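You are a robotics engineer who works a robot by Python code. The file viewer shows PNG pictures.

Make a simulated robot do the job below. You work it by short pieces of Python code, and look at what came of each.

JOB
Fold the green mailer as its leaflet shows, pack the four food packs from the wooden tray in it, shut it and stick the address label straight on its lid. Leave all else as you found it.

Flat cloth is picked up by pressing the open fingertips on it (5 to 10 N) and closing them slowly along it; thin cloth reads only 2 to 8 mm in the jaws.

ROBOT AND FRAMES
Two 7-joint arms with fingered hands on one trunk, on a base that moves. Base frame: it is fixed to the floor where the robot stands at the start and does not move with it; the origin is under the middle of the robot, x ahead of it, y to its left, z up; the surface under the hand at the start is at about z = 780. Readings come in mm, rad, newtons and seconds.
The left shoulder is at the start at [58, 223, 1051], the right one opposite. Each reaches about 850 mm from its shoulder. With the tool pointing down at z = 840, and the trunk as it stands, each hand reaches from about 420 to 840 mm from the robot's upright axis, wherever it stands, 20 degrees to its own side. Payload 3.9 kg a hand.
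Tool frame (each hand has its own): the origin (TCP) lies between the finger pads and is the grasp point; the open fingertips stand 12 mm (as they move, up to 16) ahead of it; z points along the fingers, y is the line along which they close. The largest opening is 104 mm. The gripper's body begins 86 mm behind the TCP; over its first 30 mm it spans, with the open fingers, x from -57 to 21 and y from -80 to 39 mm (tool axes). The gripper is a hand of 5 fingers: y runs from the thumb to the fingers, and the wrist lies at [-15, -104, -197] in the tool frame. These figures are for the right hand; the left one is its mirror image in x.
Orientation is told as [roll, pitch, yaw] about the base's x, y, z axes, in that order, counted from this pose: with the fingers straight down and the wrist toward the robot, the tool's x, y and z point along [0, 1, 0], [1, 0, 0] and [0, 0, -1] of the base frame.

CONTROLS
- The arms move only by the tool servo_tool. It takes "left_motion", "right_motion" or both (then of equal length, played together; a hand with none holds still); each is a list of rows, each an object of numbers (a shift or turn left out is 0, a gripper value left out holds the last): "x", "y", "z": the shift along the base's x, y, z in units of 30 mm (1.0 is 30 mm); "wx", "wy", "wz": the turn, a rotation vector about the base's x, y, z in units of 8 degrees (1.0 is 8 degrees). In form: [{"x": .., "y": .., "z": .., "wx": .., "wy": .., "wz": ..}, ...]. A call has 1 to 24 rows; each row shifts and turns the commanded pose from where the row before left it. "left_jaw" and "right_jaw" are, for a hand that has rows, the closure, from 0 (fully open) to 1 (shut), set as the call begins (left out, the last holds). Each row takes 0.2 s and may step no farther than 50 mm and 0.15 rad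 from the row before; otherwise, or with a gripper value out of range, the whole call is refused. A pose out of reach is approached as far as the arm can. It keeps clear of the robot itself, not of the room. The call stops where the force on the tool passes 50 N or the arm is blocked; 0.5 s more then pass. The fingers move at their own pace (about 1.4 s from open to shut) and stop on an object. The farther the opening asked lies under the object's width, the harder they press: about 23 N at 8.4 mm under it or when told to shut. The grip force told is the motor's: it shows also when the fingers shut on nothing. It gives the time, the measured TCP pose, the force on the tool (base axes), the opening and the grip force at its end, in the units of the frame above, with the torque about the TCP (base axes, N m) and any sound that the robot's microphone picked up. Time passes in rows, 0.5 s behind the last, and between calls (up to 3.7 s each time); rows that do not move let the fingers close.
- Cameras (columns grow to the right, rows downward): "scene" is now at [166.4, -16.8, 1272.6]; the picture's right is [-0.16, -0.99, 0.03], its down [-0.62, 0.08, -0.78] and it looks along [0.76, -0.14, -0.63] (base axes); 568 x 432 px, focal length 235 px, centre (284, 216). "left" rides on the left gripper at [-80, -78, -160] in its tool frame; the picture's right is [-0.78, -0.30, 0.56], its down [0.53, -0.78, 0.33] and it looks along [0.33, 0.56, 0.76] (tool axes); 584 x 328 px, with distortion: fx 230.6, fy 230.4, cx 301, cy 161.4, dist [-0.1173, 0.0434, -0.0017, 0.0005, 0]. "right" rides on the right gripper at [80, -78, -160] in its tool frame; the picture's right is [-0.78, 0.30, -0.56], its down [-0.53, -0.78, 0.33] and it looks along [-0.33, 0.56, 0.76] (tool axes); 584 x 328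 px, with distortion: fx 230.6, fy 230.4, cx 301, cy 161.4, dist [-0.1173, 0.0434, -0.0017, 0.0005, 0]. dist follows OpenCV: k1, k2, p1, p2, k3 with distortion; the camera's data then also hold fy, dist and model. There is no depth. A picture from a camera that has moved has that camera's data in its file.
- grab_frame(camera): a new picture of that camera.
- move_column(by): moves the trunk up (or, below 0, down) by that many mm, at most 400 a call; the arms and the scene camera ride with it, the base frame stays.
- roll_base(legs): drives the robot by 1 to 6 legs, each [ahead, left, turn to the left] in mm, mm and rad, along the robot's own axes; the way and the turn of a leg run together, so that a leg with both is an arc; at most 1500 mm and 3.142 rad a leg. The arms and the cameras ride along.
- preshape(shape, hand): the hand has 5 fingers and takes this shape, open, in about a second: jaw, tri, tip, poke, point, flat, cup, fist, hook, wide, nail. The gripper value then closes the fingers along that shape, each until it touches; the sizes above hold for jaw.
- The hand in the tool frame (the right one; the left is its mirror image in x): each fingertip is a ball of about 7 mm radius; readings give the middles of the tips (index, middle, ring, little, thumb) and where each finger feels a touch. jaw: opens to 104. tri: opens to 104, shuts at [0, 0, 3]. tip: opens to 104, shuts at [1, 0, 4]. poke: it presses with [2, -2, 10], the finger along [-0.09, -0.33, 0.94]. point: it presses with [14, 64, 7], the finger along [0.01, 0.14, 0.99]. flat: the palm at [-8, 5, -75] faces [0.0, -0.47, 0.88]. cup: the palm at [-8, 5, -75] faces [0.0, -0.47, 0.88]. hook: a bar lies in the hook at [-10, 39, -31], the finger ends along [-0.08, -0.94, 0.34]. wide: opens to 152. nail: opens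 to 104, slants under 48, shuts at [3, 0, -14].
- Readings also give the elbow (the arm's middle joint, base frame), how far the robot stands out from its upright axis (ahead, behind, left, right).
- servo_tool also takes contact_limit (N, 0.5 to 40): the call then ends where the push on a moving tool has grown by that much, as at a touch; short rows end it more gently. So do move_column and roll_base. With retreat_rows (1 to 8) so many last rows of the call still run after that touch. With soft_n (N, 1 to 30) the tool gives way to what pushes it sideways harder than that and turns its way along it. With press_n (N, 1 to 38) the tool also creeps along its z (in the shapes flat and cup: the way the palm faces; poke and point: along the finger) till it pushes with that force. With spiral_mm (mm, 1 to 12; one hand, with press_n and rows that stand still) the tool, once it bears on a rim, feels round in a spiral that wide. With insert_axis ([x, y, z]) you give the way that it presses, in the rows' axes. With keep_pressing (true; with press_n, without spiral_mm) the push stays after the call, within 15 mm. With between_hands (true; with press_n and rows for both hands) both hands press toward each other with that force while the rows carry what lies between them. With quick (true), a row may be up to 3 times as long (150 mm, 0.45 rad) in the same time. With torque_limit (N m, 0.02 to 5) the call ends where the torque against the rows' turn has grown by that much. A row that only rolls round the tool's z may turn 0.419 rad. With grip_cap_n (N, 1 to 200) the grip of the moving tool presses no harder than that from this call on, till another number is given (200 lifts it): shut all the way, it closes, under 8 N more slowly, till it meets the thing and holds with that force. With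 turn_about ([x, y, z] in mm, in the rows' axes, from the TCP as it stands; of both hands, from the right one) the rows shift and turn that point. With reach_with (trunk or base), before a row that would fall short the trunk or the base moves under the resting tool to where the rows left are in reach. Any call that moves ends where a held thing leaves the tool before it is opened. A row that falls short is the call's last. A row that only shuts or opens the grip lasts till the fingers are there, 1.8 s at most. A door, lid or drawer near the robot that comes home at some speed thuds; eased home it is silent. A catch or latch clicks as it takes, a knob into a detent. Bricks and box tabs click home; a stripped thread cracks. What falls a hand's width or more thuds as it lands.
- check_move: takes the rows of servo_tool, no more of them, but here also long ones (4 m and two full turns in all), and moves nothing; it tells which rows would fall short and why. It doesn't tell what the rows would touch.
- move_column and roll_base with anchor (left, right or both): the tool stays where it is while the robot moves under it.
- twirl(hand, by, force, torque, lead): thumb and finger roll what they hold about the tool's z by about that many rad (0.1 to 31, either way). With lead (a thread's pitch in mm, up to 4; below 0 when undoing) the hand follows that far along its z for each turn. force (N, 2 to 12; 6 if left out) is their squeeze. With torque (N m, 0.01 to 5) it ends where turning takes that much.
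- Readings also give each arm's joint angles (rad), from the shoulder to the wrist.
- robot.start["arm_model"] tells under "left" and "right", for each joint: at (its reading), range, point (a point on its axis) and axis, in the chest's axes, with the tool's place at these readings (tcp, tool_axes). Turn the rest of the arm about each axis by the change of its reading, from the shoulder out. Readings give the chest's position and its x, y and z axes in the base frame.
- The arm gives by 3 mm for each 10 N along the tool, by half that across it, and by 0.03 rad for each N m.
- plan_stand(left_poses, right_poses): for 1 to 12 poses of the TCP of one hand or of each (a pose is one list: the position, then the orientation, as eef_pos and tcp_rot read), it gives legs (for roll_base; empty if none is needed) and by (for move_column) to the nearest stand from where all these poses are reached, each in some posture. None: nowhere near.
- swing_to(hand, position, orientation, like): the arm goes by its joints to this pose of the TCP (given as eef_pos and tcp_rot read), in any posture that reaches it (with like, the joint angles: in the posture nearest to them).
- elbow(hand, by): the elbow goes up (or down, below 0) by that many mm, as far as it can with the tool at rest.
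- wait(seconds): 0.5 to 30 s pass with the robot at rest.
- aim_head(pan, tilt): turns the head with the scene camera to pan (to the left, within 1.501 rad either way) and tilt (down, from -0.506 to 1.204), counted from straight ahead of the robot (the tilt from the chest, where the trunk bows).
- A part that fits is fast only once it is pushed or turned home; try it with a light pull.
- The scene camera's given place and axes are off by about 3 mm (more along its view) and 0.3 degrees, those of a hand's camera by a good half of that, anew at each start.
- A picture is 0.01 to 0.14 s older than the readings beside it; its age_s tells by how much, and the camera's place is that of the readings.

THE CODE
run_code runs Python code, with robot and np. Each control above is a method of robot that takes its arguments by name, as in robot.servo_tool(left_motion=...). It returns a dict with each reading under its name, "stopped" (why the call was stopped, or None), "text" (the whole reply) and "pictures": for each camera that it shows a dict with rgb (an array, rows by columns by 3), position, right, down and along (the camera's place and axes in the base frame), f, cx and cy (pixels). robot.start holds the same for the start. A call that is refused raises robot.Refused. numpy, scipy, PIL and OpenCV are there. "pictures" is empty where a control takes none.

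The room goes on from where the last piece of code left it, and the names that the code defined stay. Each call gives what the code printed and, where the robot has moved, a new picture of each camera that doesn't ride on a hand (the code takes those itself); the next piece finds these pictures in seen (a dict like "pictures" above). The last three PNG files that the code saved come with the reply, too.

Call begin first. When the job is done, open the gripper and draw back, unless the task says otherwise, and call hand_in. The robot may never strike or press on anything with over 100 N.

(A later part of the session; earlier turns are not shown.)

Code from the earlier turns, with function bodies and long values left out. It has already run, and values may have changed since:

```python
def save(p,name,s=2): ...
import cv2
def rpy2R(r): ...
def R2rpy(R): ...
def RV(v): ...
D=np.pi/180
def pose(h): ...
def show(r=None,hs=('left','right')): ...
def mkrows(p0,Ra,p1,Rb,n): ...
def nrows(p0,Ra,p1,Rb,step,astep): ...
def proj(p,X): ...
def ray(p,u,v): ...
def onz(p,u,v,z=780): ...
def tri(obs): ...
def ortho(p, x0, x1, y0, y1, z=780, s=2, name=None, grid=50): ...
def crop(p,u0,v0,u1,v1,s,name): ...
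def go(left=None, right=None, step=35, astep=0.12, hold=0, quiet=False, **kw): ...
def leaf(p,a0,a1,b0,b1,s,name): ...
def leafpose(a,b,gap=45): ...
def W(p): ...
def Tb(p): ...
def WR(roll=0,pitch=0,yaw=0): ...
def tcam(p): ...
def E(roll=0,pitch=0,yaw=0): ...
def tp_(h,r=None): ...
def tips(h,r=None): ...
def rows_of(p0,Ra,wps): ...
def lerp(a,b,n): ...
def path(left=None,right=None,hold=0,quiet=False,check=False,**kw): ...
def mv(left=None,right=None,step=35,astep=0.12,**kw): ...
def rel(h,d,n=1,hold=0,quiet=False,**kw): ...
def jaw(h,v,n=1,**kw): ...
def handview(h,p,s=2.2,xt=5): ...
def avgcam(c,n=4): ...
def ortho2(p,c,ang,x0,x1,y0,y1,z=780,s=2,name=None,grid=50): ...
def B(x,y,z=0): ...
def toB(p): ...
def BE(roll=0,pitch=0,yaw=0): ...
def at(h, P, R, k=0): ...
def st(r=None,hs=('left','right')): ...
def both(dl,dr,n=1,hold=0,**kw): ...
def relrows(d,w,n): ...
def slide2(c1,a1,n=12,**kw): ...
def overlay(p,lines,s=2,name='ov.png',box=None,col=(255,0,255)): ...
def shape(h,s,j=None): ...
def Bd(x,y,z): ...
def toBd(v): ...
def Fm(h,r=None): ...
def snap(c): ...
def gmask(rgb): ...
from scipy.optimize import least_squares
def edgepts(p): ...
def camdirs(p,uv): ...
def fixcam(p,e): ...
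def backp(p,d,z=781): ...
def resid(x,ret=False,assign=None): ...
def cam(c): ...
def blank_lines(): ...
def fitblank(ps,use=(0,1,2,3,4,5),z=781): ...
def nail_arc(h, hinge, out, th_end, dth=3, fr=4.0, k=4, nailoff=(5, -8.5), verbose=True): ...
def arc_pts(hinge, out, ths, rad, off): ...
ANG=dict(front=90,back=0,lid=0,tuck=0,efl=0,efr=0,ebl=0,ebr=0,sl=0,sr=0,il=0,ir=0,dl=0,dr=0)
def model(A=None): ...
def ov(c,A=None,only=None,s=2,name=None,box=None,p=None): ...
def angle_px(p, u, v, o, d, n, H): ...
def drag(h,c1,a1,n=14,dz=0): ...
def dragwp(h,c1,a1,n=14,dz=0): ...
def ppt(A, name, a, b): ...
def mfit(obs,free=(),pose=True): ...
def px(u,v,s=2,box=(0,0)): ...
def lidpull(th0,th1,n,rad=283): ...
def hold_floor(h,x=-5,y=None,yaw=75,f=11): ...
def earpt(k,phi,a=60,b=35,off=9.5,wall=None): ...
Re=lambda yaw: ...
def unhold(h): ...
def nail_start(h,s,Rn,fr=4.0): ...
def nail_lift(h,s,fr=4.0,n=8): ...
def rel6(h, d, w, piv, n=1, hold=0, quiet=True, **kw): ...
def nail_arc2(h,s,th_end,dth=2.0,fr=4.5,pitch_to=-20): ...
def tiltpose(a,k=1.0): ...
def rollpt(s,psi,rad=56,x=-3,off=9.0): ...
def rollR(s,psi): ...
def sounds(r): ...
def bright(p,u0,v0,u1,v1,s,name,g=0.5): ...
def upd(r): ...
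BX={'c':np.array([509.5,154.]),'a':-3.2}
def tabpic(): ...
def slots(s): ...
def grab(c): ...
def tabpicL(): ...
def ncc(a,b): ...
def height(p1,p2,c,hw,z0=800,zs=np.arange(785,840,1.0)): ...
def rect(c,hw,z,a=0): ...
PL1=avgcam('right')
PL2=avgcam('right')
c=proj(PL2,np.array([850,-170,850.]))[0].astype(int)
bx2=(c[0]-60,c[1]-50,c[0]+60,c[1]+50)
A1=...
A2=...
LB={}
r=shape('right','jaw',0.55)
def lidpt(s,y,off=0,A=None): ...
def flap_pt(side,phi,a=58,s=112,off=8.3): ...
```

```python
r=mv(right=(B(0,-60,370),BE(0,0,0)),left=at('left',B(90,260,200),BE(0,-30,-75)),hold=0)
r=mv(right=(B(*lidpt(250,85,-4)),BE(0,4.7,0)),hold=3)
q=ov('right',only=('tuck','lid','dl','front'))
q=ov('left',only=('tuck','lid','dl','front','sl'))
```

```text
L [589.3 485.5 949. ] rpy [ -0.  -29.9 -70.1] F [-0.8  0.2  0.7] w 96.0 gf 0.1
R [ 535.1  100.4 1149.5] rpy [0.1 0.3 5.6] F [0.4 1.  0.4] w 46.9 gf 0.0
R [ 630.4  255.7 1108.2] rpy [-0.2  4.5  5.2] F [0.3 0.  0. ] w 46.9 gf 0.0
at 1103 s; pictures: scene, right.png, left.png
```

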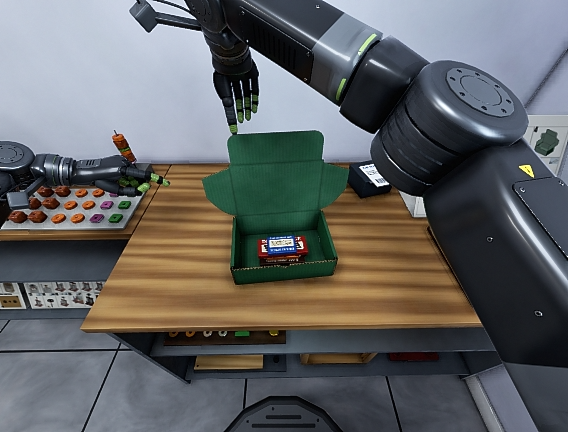

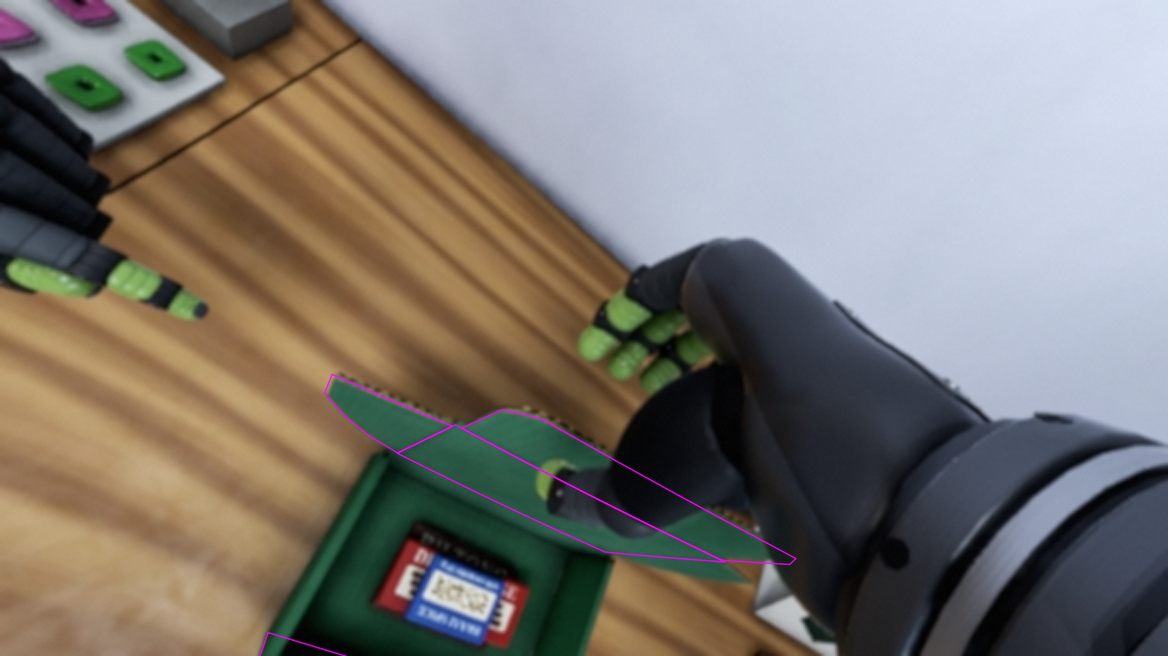

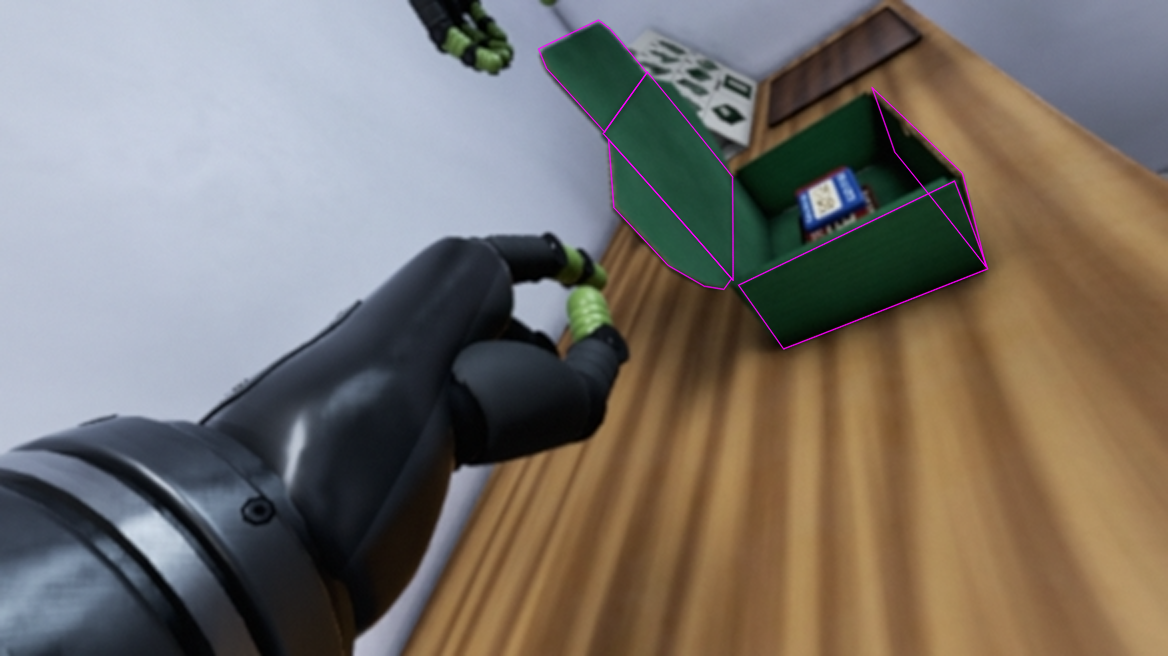

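```python
r=mv(right=(B(*lidpt(178,87,-5)),BE(0,4.7,0)),step=8,hold=1,contact_limit=2.5)
print(toB(tp_('right')[0]),lidpt(178,87,-5))
r=jaw('right',0.8,n=3); st(r,('right',))
r=jaw('right',1.0,n=6,grip_cap_n=15); st(r,('right',)); print(r['right_fingertips'])
q=ov('right',only=('tuck','lid','dl','front','sl'))
q=ov('left',only=('tuck','lid','dl','front','sl'))
```

```text
R [ 625.7  257.6 1036.3] rpy [-0.2  4.6  5.4] F [-0.1 -0.   0.4] w 46.9 gf 0.0
[104.325  86.555 256.3  ] [104.033  87.    255.496]
R [ 626.1  258.5 1035.3] rpy [-0.2  4.6  5.4] F [ 0.  -0.1  0. ] w 19.6 gf 0.1
R [ 626.3  258.5 1035.6] rpy [0.2 4.7 5.7] F [-0.2 -0.3  0.4] w 0.1 gf 15.3
   right_touch : [[6.6, 2.0, 3.7], [-11.1, 1.4, 3.7], [-27.8, -0.4, 0.0], [-42.3, 1.1, -12.2], [-0.4, -1.7, 3.8]]
[[4.9, 5.8, 3.4], [-11.9, 6.2, 3.4], [-28.4, 4.8, 0.5], [-43.4, 4.8, -11.9], [0.1, -6.0, 3.6]]
at 1111 s; pictures: scene, right.png, left.png
```

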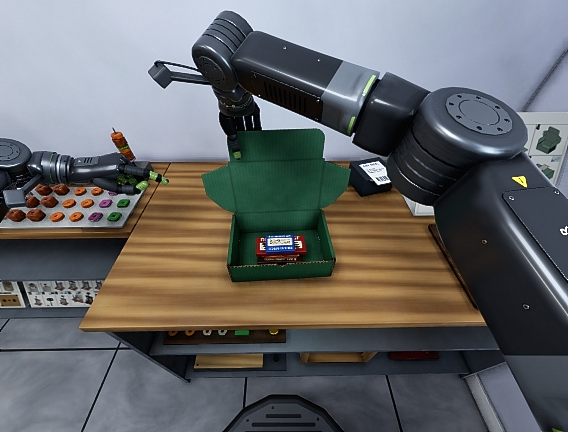

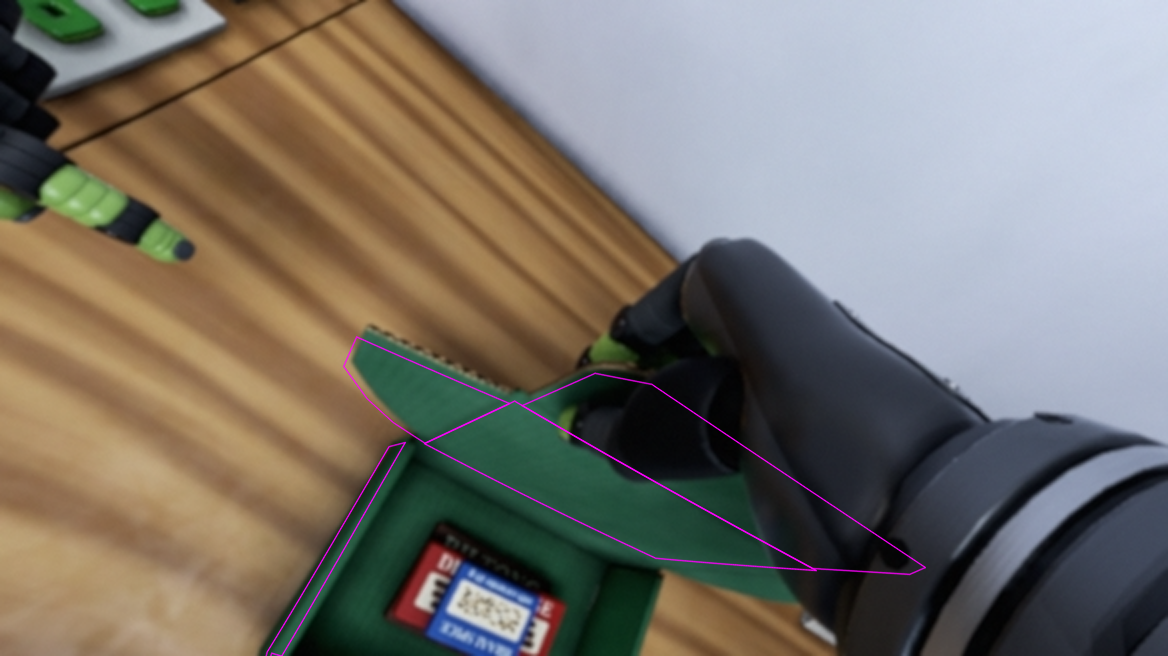

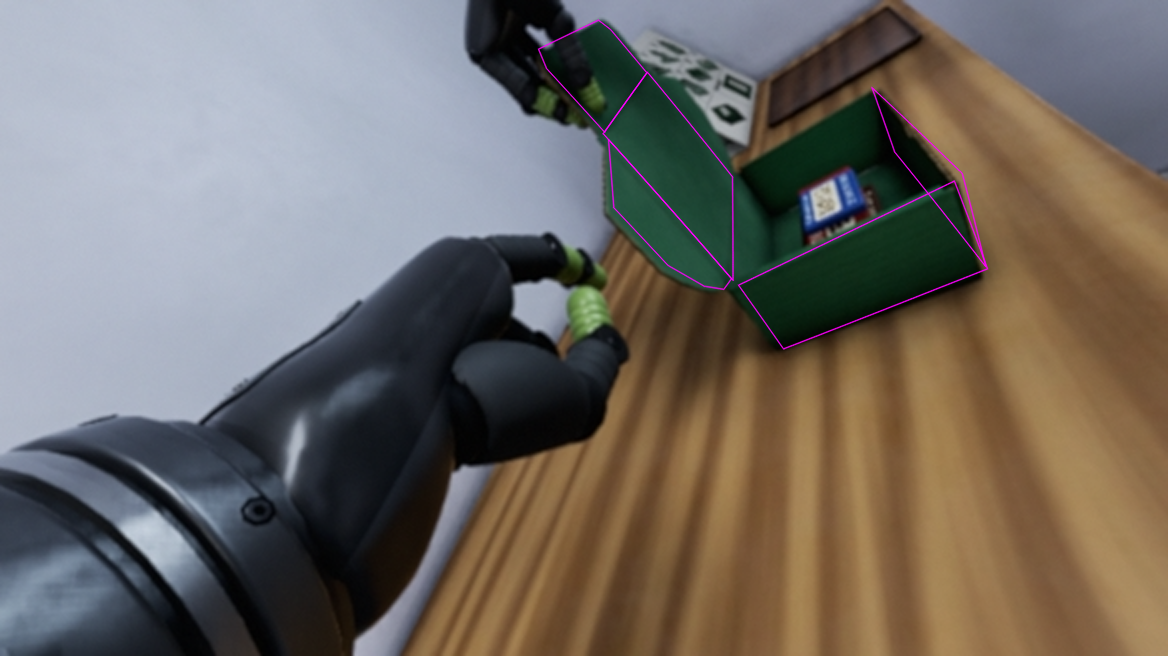

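```python
r=jaw('right',1.0,n=2,grip_cap_n=200); st(r,('right',))
def turnbox(da,pt):
    P=B(*pt); BX['a']+=da; BX['c']=BX['c']+(P-B(*pt))[:2]
turnbox(-2,(100,87,0)); ANG['lid']=-2
RL=lambda ph: BE(0,-30,-78+ph*0.1)
r=mv(left=at('left',B(*flap_pt(1,0,a=110,off=22)),RL(0)),quiet=True,step=20)
r=mv(left=at('left',B(*flap_pt(1,0,a=58,off=22)),RL(0)),step=10,hold=1,contact_limit=2)
print(toB(tips('left')[0]),flap_pt(1,0,a=58,off=22))
for ph in (0,10,20,35,50):
    r=mv(left=at('left',B(*flap_pt(1,ph)),RL(ph)),step=5,hold=2,quiet=True)
    print(ph,np.round(toB(tips('left')[0]),1),'FL',np.round(Fm('left'),1),'FR',np.round(Fm('right'),1),r['right_width'],r.get('left_touch',[0])[0])
q=ov('right',A={'dl':50},only=('tuck','lid','dl','front','sl'))
q=ov('left',A={'dl':50},only=('tuck','lid','dl','front','sl'))
```

```text
R [ 626.2  259.1 1035.5] rpy [0.2 4.6 5.9] F [-0.2 -0.6  0.8] w 0.1 gf 22.5
   right_touch : [[3.9, 2.4, 3.9], [-11.2, 1.3, 4.5], [-27.0, -0.1, -0.1], [-43.7, -0.4, -12.4], [-0.7, -0.4, 2.7]]
L [633.1 396.5 934.9] rpy [  0.1 -30.3 -74.6] F [-0.   1.   0.9] w 96.0 gf 0.0
   right_touch : [[6.6, 2.3, 4.1], [-11.1, 0.5, 3.9], [-28.0, 0.1, 0.3], [-42.8, -1.6, -12.1], [-0.1, -0.7, 2.7]]
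[118.103 169.092 187.067] [117.993 170.    187.598]
0 [105.9 167.7 188.6] FL [ 1.2  0.  -0. ] FR [-0.6 -1.1  1.3] 0.1 [-19.6, 60.1, -18.5]
10 [ 94.1 175.2 188.2] FL [ 1.1  1.  -0.5] FR [-1.1 -0.6  1.1] 0.1 [-20.8, 62.4, -14.9]
20 [ 83.5 166.1 193.4] FL [ 2.   1.3 -1. ] FR [-1.9 -0.2  1.2] 0.1 [-18.9, 64.8, -0.4]
35 [ 69.7 166.2 191.8] FL [2.5 0.8 0.1] FR [-1.8 -0.1  1. ] 0.1 [-18.7, 68.1, 5.3]
50 [ 57.  152.7 192.7] FL [ 1.8  1.2 -0.8] FR [-1.3  0.4  1.2] 0.1 [-18.0, 66.7, 6.7]
at 1123 s; pictures: scene, right.png, left.png
```

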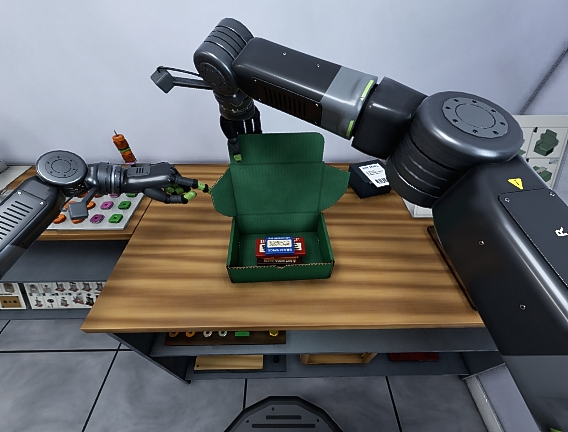

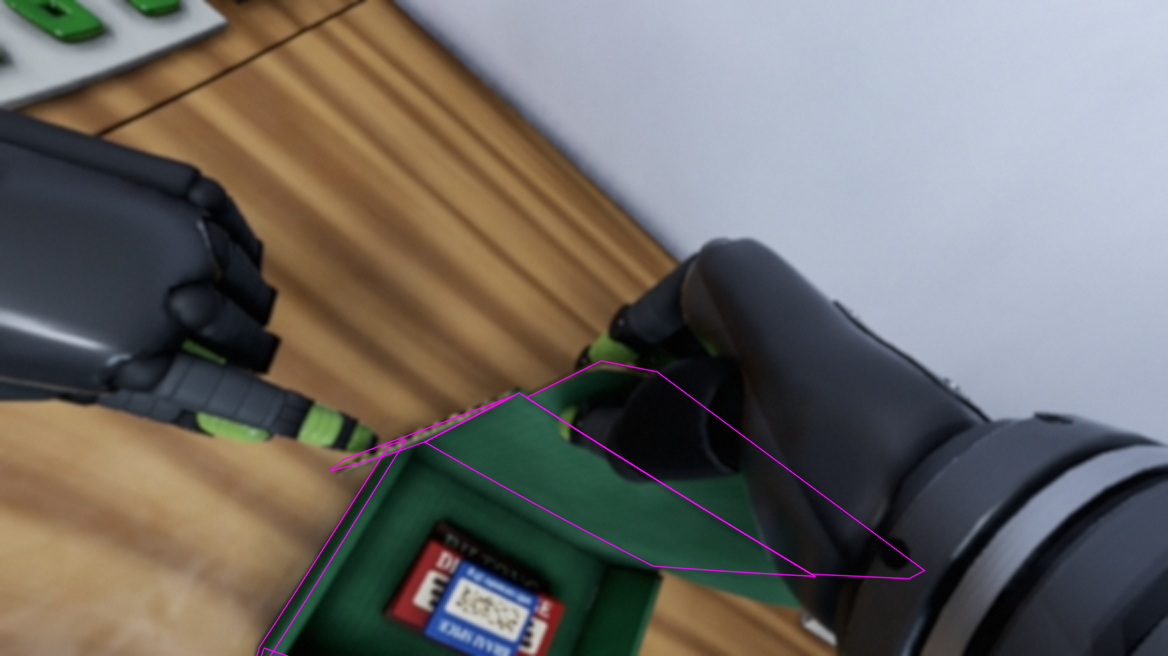

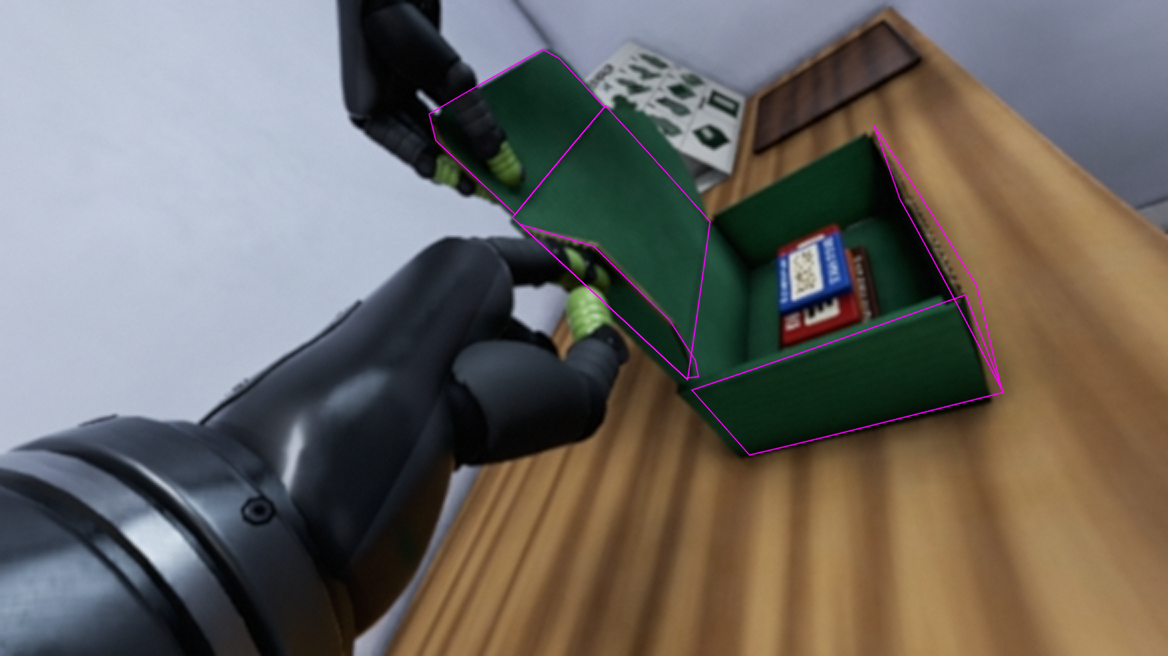

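```python
def flap_run(h,side,phs,Rf,hold=0,**kw):
    r=path(**{h:[at(h,B(*flap_pt(side,ph)),Rf(ph)) for ph in phs]},hold=hold,quiet=True,**kw)
    o='right' if h=='left' else 'left'
    print(phs[-1],np.round(toB(tips(h)[0]),1),np.round(flap_pt(side,phs[-1]),1),'F',np.round(Fm(h),1),'Fo',np.round(Fm(o),1),r.get(h+'_touch',[0])[0]); return r
r=flap_run('left',1,list(range(54,92,4)),RL,hold=2)
r=flap_run('left',1,list(range(94,123,4)),RL,hold=10)
q=ov('right',A={'dl':122},only=('tuck','lid','dl','front','sl'),name='a.png')
r=flap_run('left',1,list(range(116,60,-6)),RL,hold=3)
q=ov('right',A={'dl':90},only=('tuck','lid','dl','front','sl'))
p=ov('scene',A={'dl':90},p=avgcam('scene'),s=4,box=(150,90,390,310),name='b.png')
```

```text
90 [ 37.4 120.5 196.6] [ 38.4 120.3 196. ] F [ 0.8  1.4 -0.5] Fo [-0.7 -0.8  0.9] [-18.9, 69.7, 4.9]
122 [ 42.   92.2 195.6] [ 42.8  88.3 195.5] F [-0.3  1.6  0. ] Fo [ 0.2 -0.7  0.9] [-10.4, 69.3, 5.7]
62 [ 48.6 144.  197. ] [ 49.1 146.6 194.8] F [-0.3 -0.   0.3] Fo [ 0.  -1.6  1.3] 0
at 1132 s; pictures: scene, a.png, right.png, b.png
```

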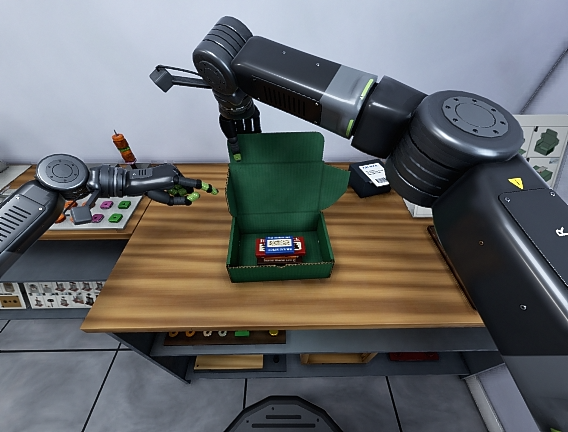

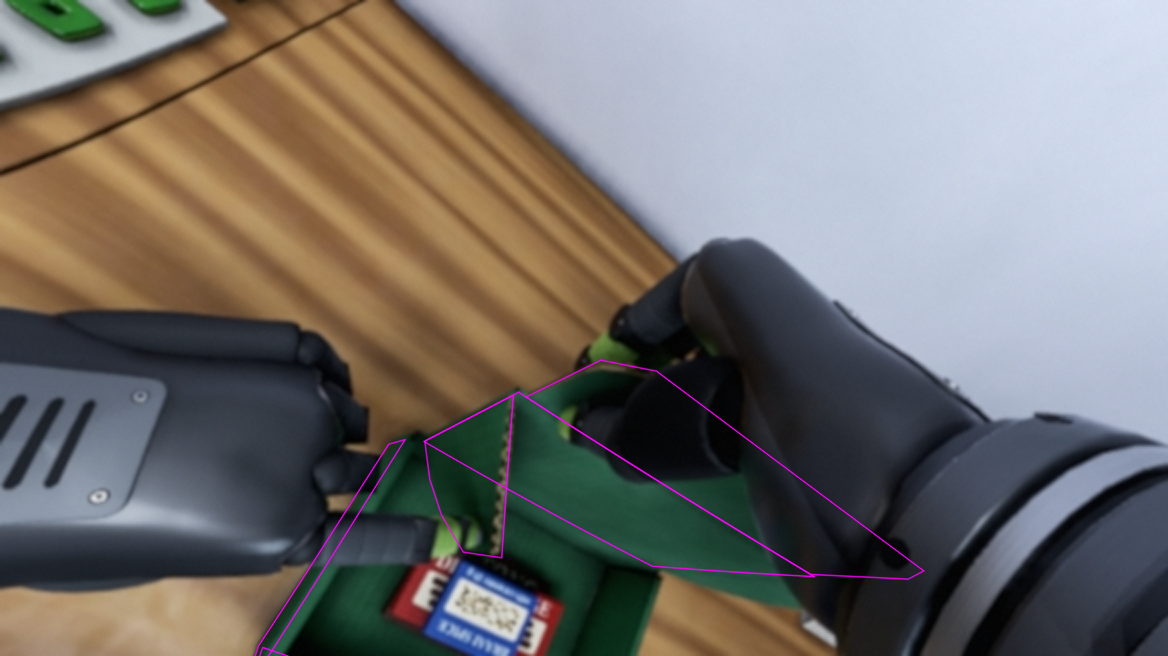

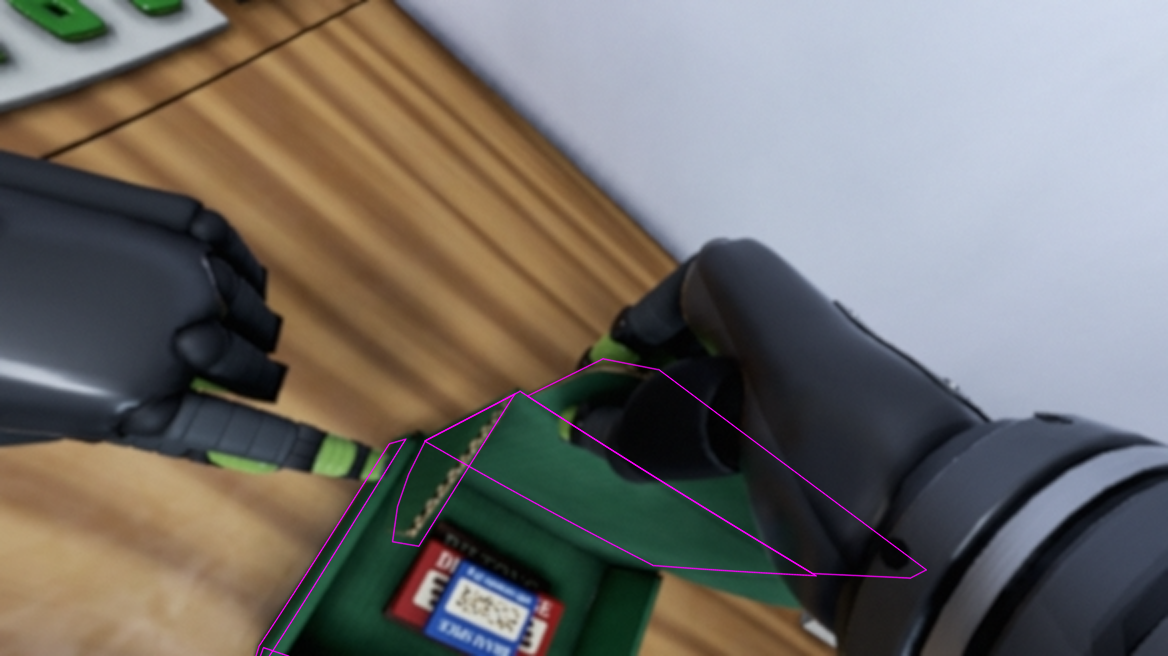

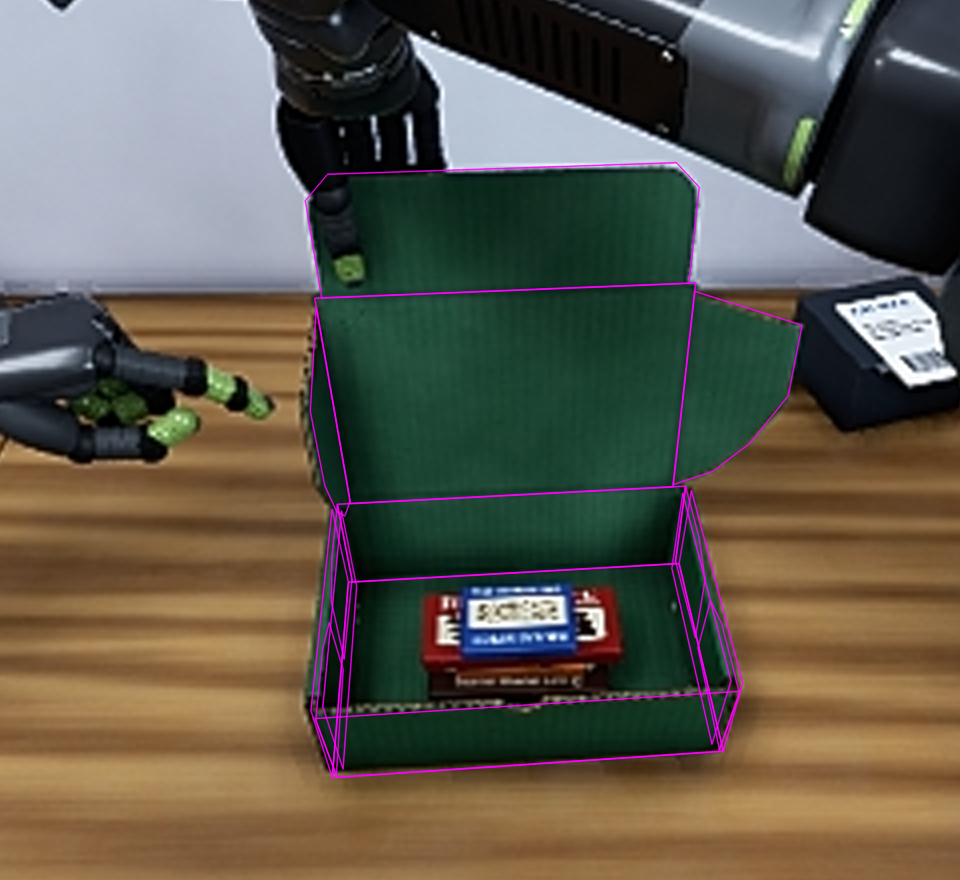

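```python
r=flap_run('left',1,list(range(71,133,5)),RL,hold=10)
q=ov('right',A={'dl':131},only=('tuck','lid','dl','front','sl'),name='a.png',s=4,box=(160,170,360,328))
r=flap_run('left',1,list(range(124,60,-6)),RL,hold=3)
q=ov('right',A={'dl':90},only=('tuck','lid','dl','front','sl'),s=4,box=(160,170,360,328))
p=ov('scene',A={'dl':90},p=avgcam('scene'),s=4,box=(150,90,390,310),name='b.png')
```

```text
131 [ 49.9  79.5 193.3] [ 47.2  80.2 195. ] F [-0.9  1.7 -0.3] Fo [ 0.5 -1.2  1.3] [-10.6, 69.2, 5.4]
64 [ 48.  146.6 194.2] [ 47.9 144.9 195. ] F [0.  0.2 0.2] Fo [-0.1 -2.1  1.2] 0
at 1140 s; pictures: scene, a.png, right.png, b.png
```

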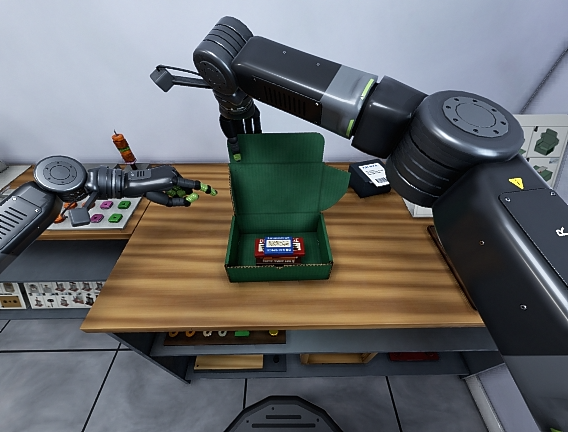

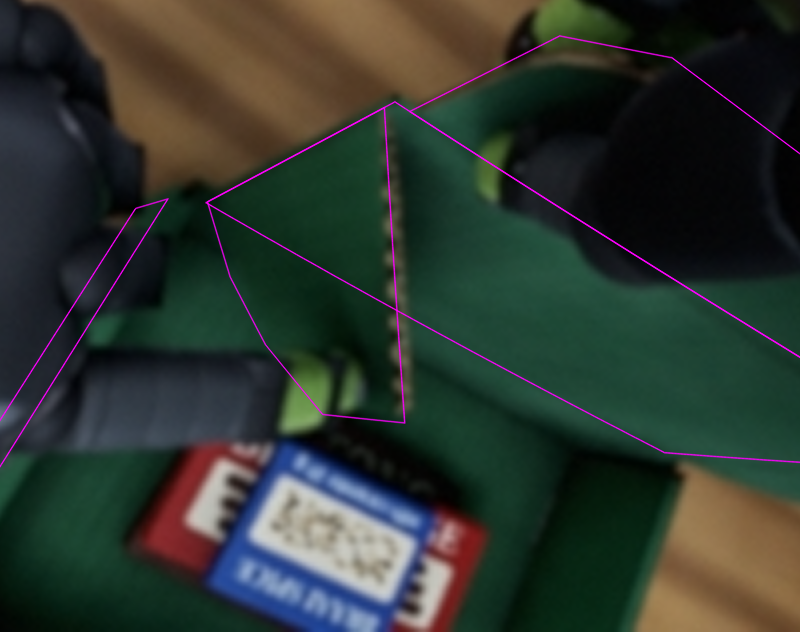

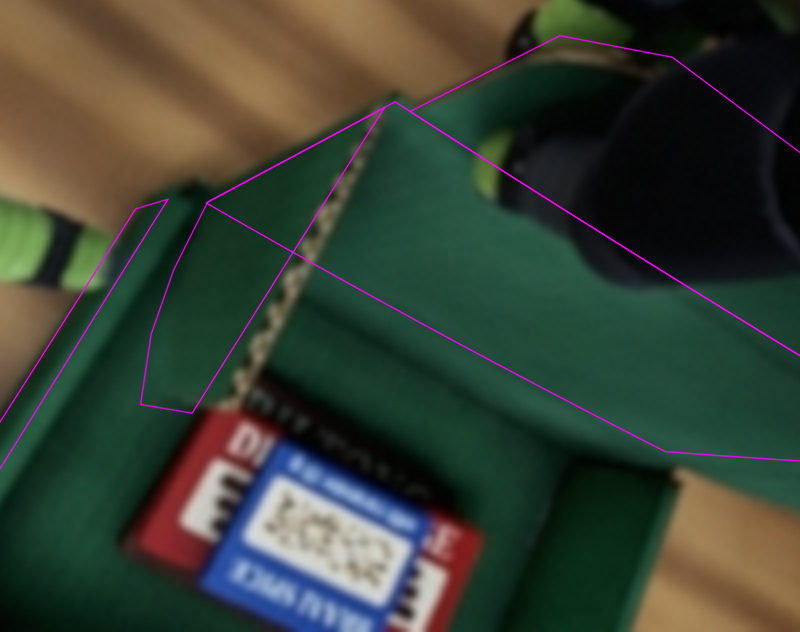

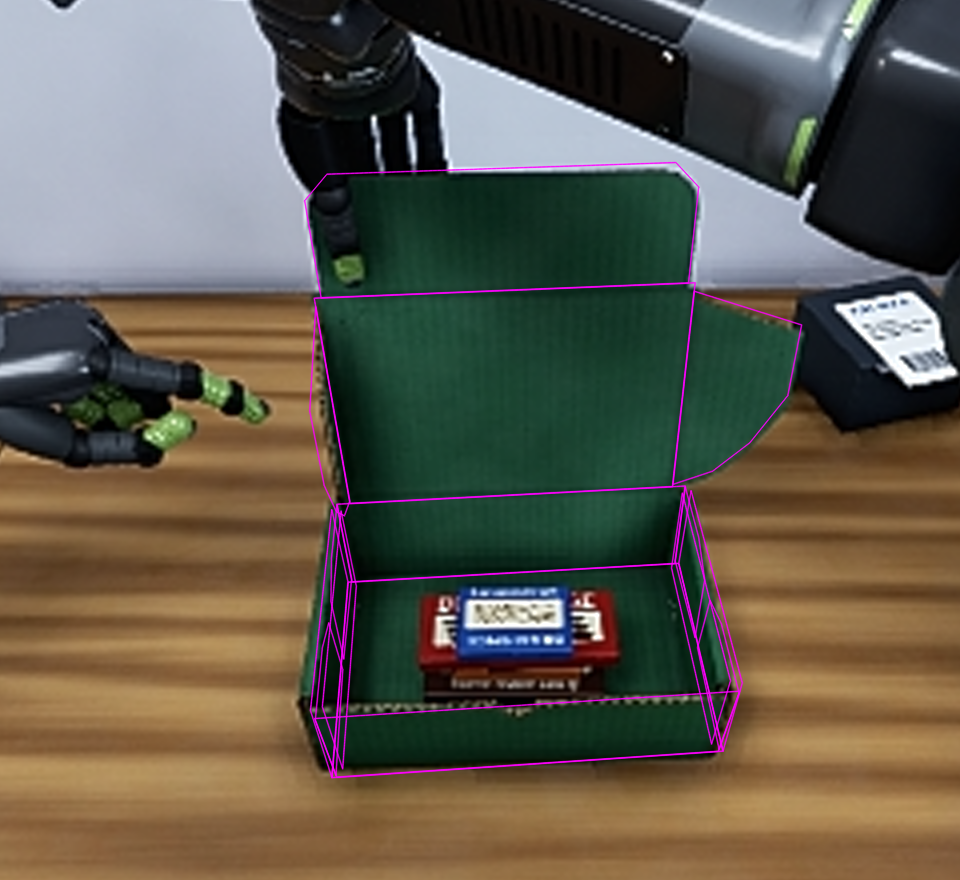

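```python
ANG['dl']=97
r=mv(left=at('left',B(30,270,230),RL(60)),quiet=True)
r=jaw('right',0.55,n=4)
r=mv(right=(B(*lidpt(265,87,-4)),BE(0,4.7,0)),step=15,quiet=True)
r=mv(right=(B(0,-120,370),BE(0,0,20)),quiet=True)
r=mv(right=(B(-60,-290,280),BE(0,-20,55)),left=(B(-40,290,280),BE(0,0,-20)),hold=1)
r=shape('right','point',0.0); print(r['right_fingertips'])
r=shape('left','jaw',0.55); print(r['left_fingertips'])
p=ov('scene',p=avgcam('scene'),s=4,box=(150,90,390,310),name='b.png')
save(p,'s.png',2)
```

```text
L [ 470.5  450.3 1062.5] rpy [  0.2   0.1 -16.8] F [0.9 0.3 0. ] w 95.7 gf 0.1
R [ 485.9 -126.3 1059.6] rpy [  0.2 -20.2  58.2] F [-0.   0.3 -0.7] w 47.2 gf 0.1
[[14.0, 63.1, -0.9], [-10.4, -6.8, -57.4], [-25.8, -10.2, -62.8], [-36.6, -10.0, -66.6], [18.8, 30.6, -26.4]]
[[-5.9, 31.2, 4.6], [11.2, 30.6, 4.1], [27.8, 31.1, 1.1], [42.2, 33.3, -12.9], [0.4, -30.4, 2.2]]
at 1156 s; pictures: scene, b.png, s.png
```

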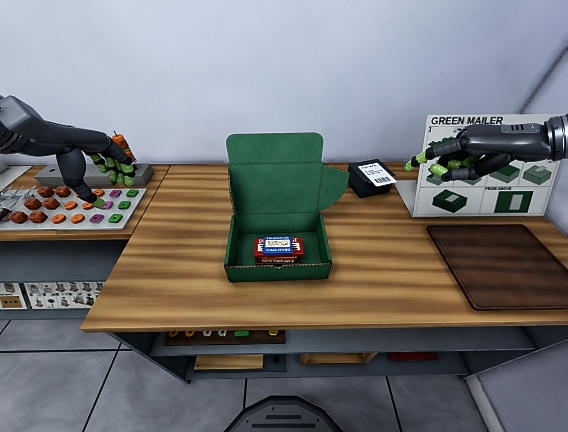

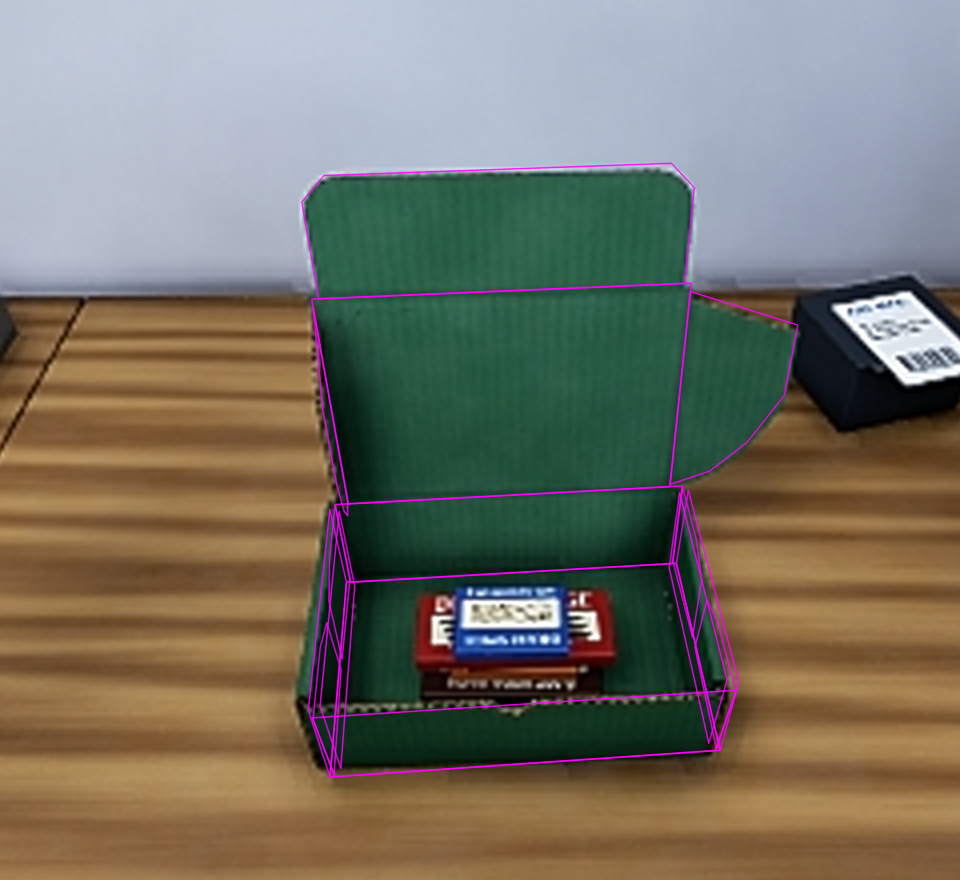

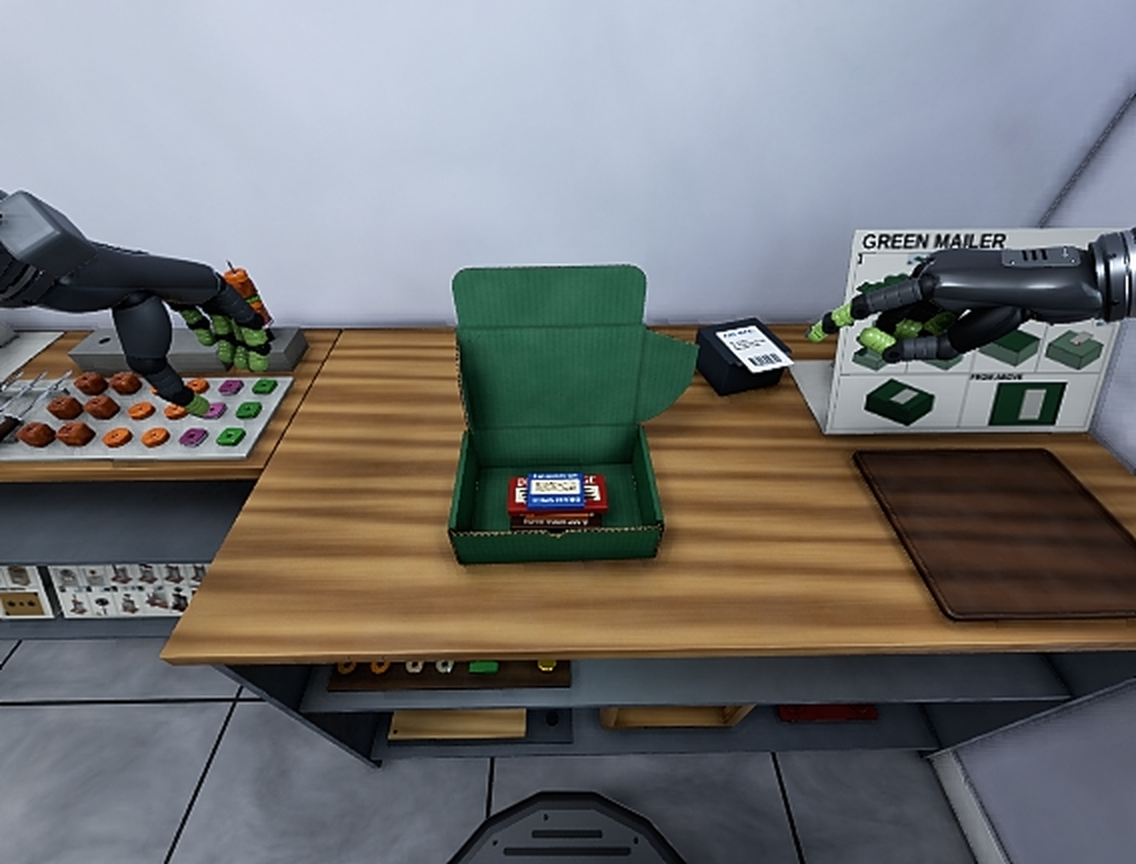

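```python
from scipy.ndimage import map_coordinates, gaussian_filter1d
SIL=('base','front','back','sl','sr','il','ir','lid','tuck','dl','dr')
def sil_samples(p,names=SIL):
    M=model(); H,Wd=p['rgb'].shape[:2]; K=4; mask=np.zeros((H*K,Wd*K),np.uint8); out=[]
    def okp(P):
        X=P-p['position']; zc=X@p['along']; return (zc>15)&(np.hypot(X@p['right'],X@p['down'])<1.7*zc)
    for k in SIL:
        L=np.array([B(*q) for q in M[k]]); P=np.vstack([np.linspace(L[i],L[i+1],10) for i in range(len(L)-1)]); o=okp(P)
        if o.sum()>3: cv2.fillPoly(mask,[np.round((proj(p,P[o])+0.5)*K-0.5).astype(np.int32)],255)
    for k in names:
        L=np.array([B(*q) for q in M[k]])
        for i in range(len(L)-1):
            ln=np.linalg.norm(L[i+1]-L[i])
            if ln<30: continue
            for t in np.linspace(0.1,0.9,max(3,int(ln/12))):
                P=L[i]*(1-t)+L[i+1]*t
                if not okp(P[None])[0]: continue
                a,b=proj(p,np.array([P,P+(L[i+1]-L[i])/ln])); d=b-a; d/=np.linalg.norm(d); n=np.array([-d[1],d[0]])
                if not(8<a[0]<Wd-9 and 8<a[1]<H-9): continue
                m=lambda q: mask[int((q[1]+.5)*K),int((q[0]+.5)*K)]>0
                if m(a+n*0.8) and not m(a-n*0.8): n=-n
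                elif m(a+n*0.8)==m(a-n*0.8): continue
                if m(a+n*3): continue
                out.append((k,i,t,a,n))
    return out
def afit(ps,free=(),it=4,rng=6,pose=True,verbose=True,prior=0.02):
    for _ in range(it):
        obs=[]
        for p in ps:
            im=p['rgb'].astype(float)
            for k,i,t,a,n in sil_samples(p):
                ts=np.arange(-rng-3,rng+3.01,0.25); pts=a+ts[:,None]*n
                Rr,G=[map_coordinates(im[...,c],[pts[:,1],pts[:,0]],order=1,mode='nearest') for c in (0,1)]
                g=gaussian_filter1d(Rr,2,order=1); best=None
                for j in range(12,len(ts)-12):
                    if g[j]>=g[j-1] and g[j]>=g[j+1] and g[j]>1.2 and (G[j-11]-Rr[j-11])/(G[j-11]+Rr[j-11]+10)>0.2 and Rr[j+10]>55 and G[j+10]-Rr[j+10]<22:
                        if best is None or g[j]>g[best]: best=j
                if best is not None: obs.append((p,k,i,t,pts[best],n))
        x0=np.r_[BX['c'],BX['a'],[ANG[k] for k in free]]
        def res(x):
            M=model(dict(zip(free,x[3:]))); Rz=RV([0,0,x[2]*D]); o=[]
            for p in ps:
                ob=[q for q in obs if q[0] is p]
                if not ob: continue
                X=np.array([M[k][i]*(1-t)+M[k][i+1]*t for _,k,i,t,_,_ in ob])@Rz.T+[x[0],x[1],780]
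                dist=np.linalg.norm(X-p['position'],axis=1)
                o+=list(((np.array([q[4] for q in ob])-proj(p,X))*np.array([q[5] for q in ob])).sum(1)-1.0*p['f']/dist)
            return np.r_[o,(x-x0)[:3]*(prior if pose else 10),(x-x0)[3:]*prior]
        s=least_squares(res,x0,loss='soft_l1',f_scale=0.5); x=s.x
        BX['c']=x[:2].copy(); BX['a']=x[2]; ANG.update(dict(zip(free,x[3:]))); rng=max(3,rng-1)
    if verbose: print('fit',np.round(x[:3],1),{k:round(float(v),1) for k,v in zip(free,x[3:])},'n',len(obs),'mad',np.round(np.median(np.abs(s.fun[:len(obs)])),2))
ps=[avgcam(c) for c in ('scene','left','right')]
afit(ps,free=('front','back','lid','tuck','dl','dr'))
ov('scene',p=ps[0],s=4,box=(150,90,390,310),name='b.png'); ov('left',p=ps[1]); ov('right',p=ps[2])
d=ray(ps[0],427.5,114.5); print('leaflet top',ps[0]['position']+d*(-257-ps[0]['position'][1])/d[1])
```

```text
fit [528.5 168.4   1. ] {'front': 80.7, 'back': 84.3, 'lid': 2.0, 'tuck': 2.4, 'dl': 99.9, 'dr': 1.6} n 365 mad 0.38
leaflet top [ 809.73  -257.    1046.259]
at 1156 s; pictures: b.png, left.png, right.png
```

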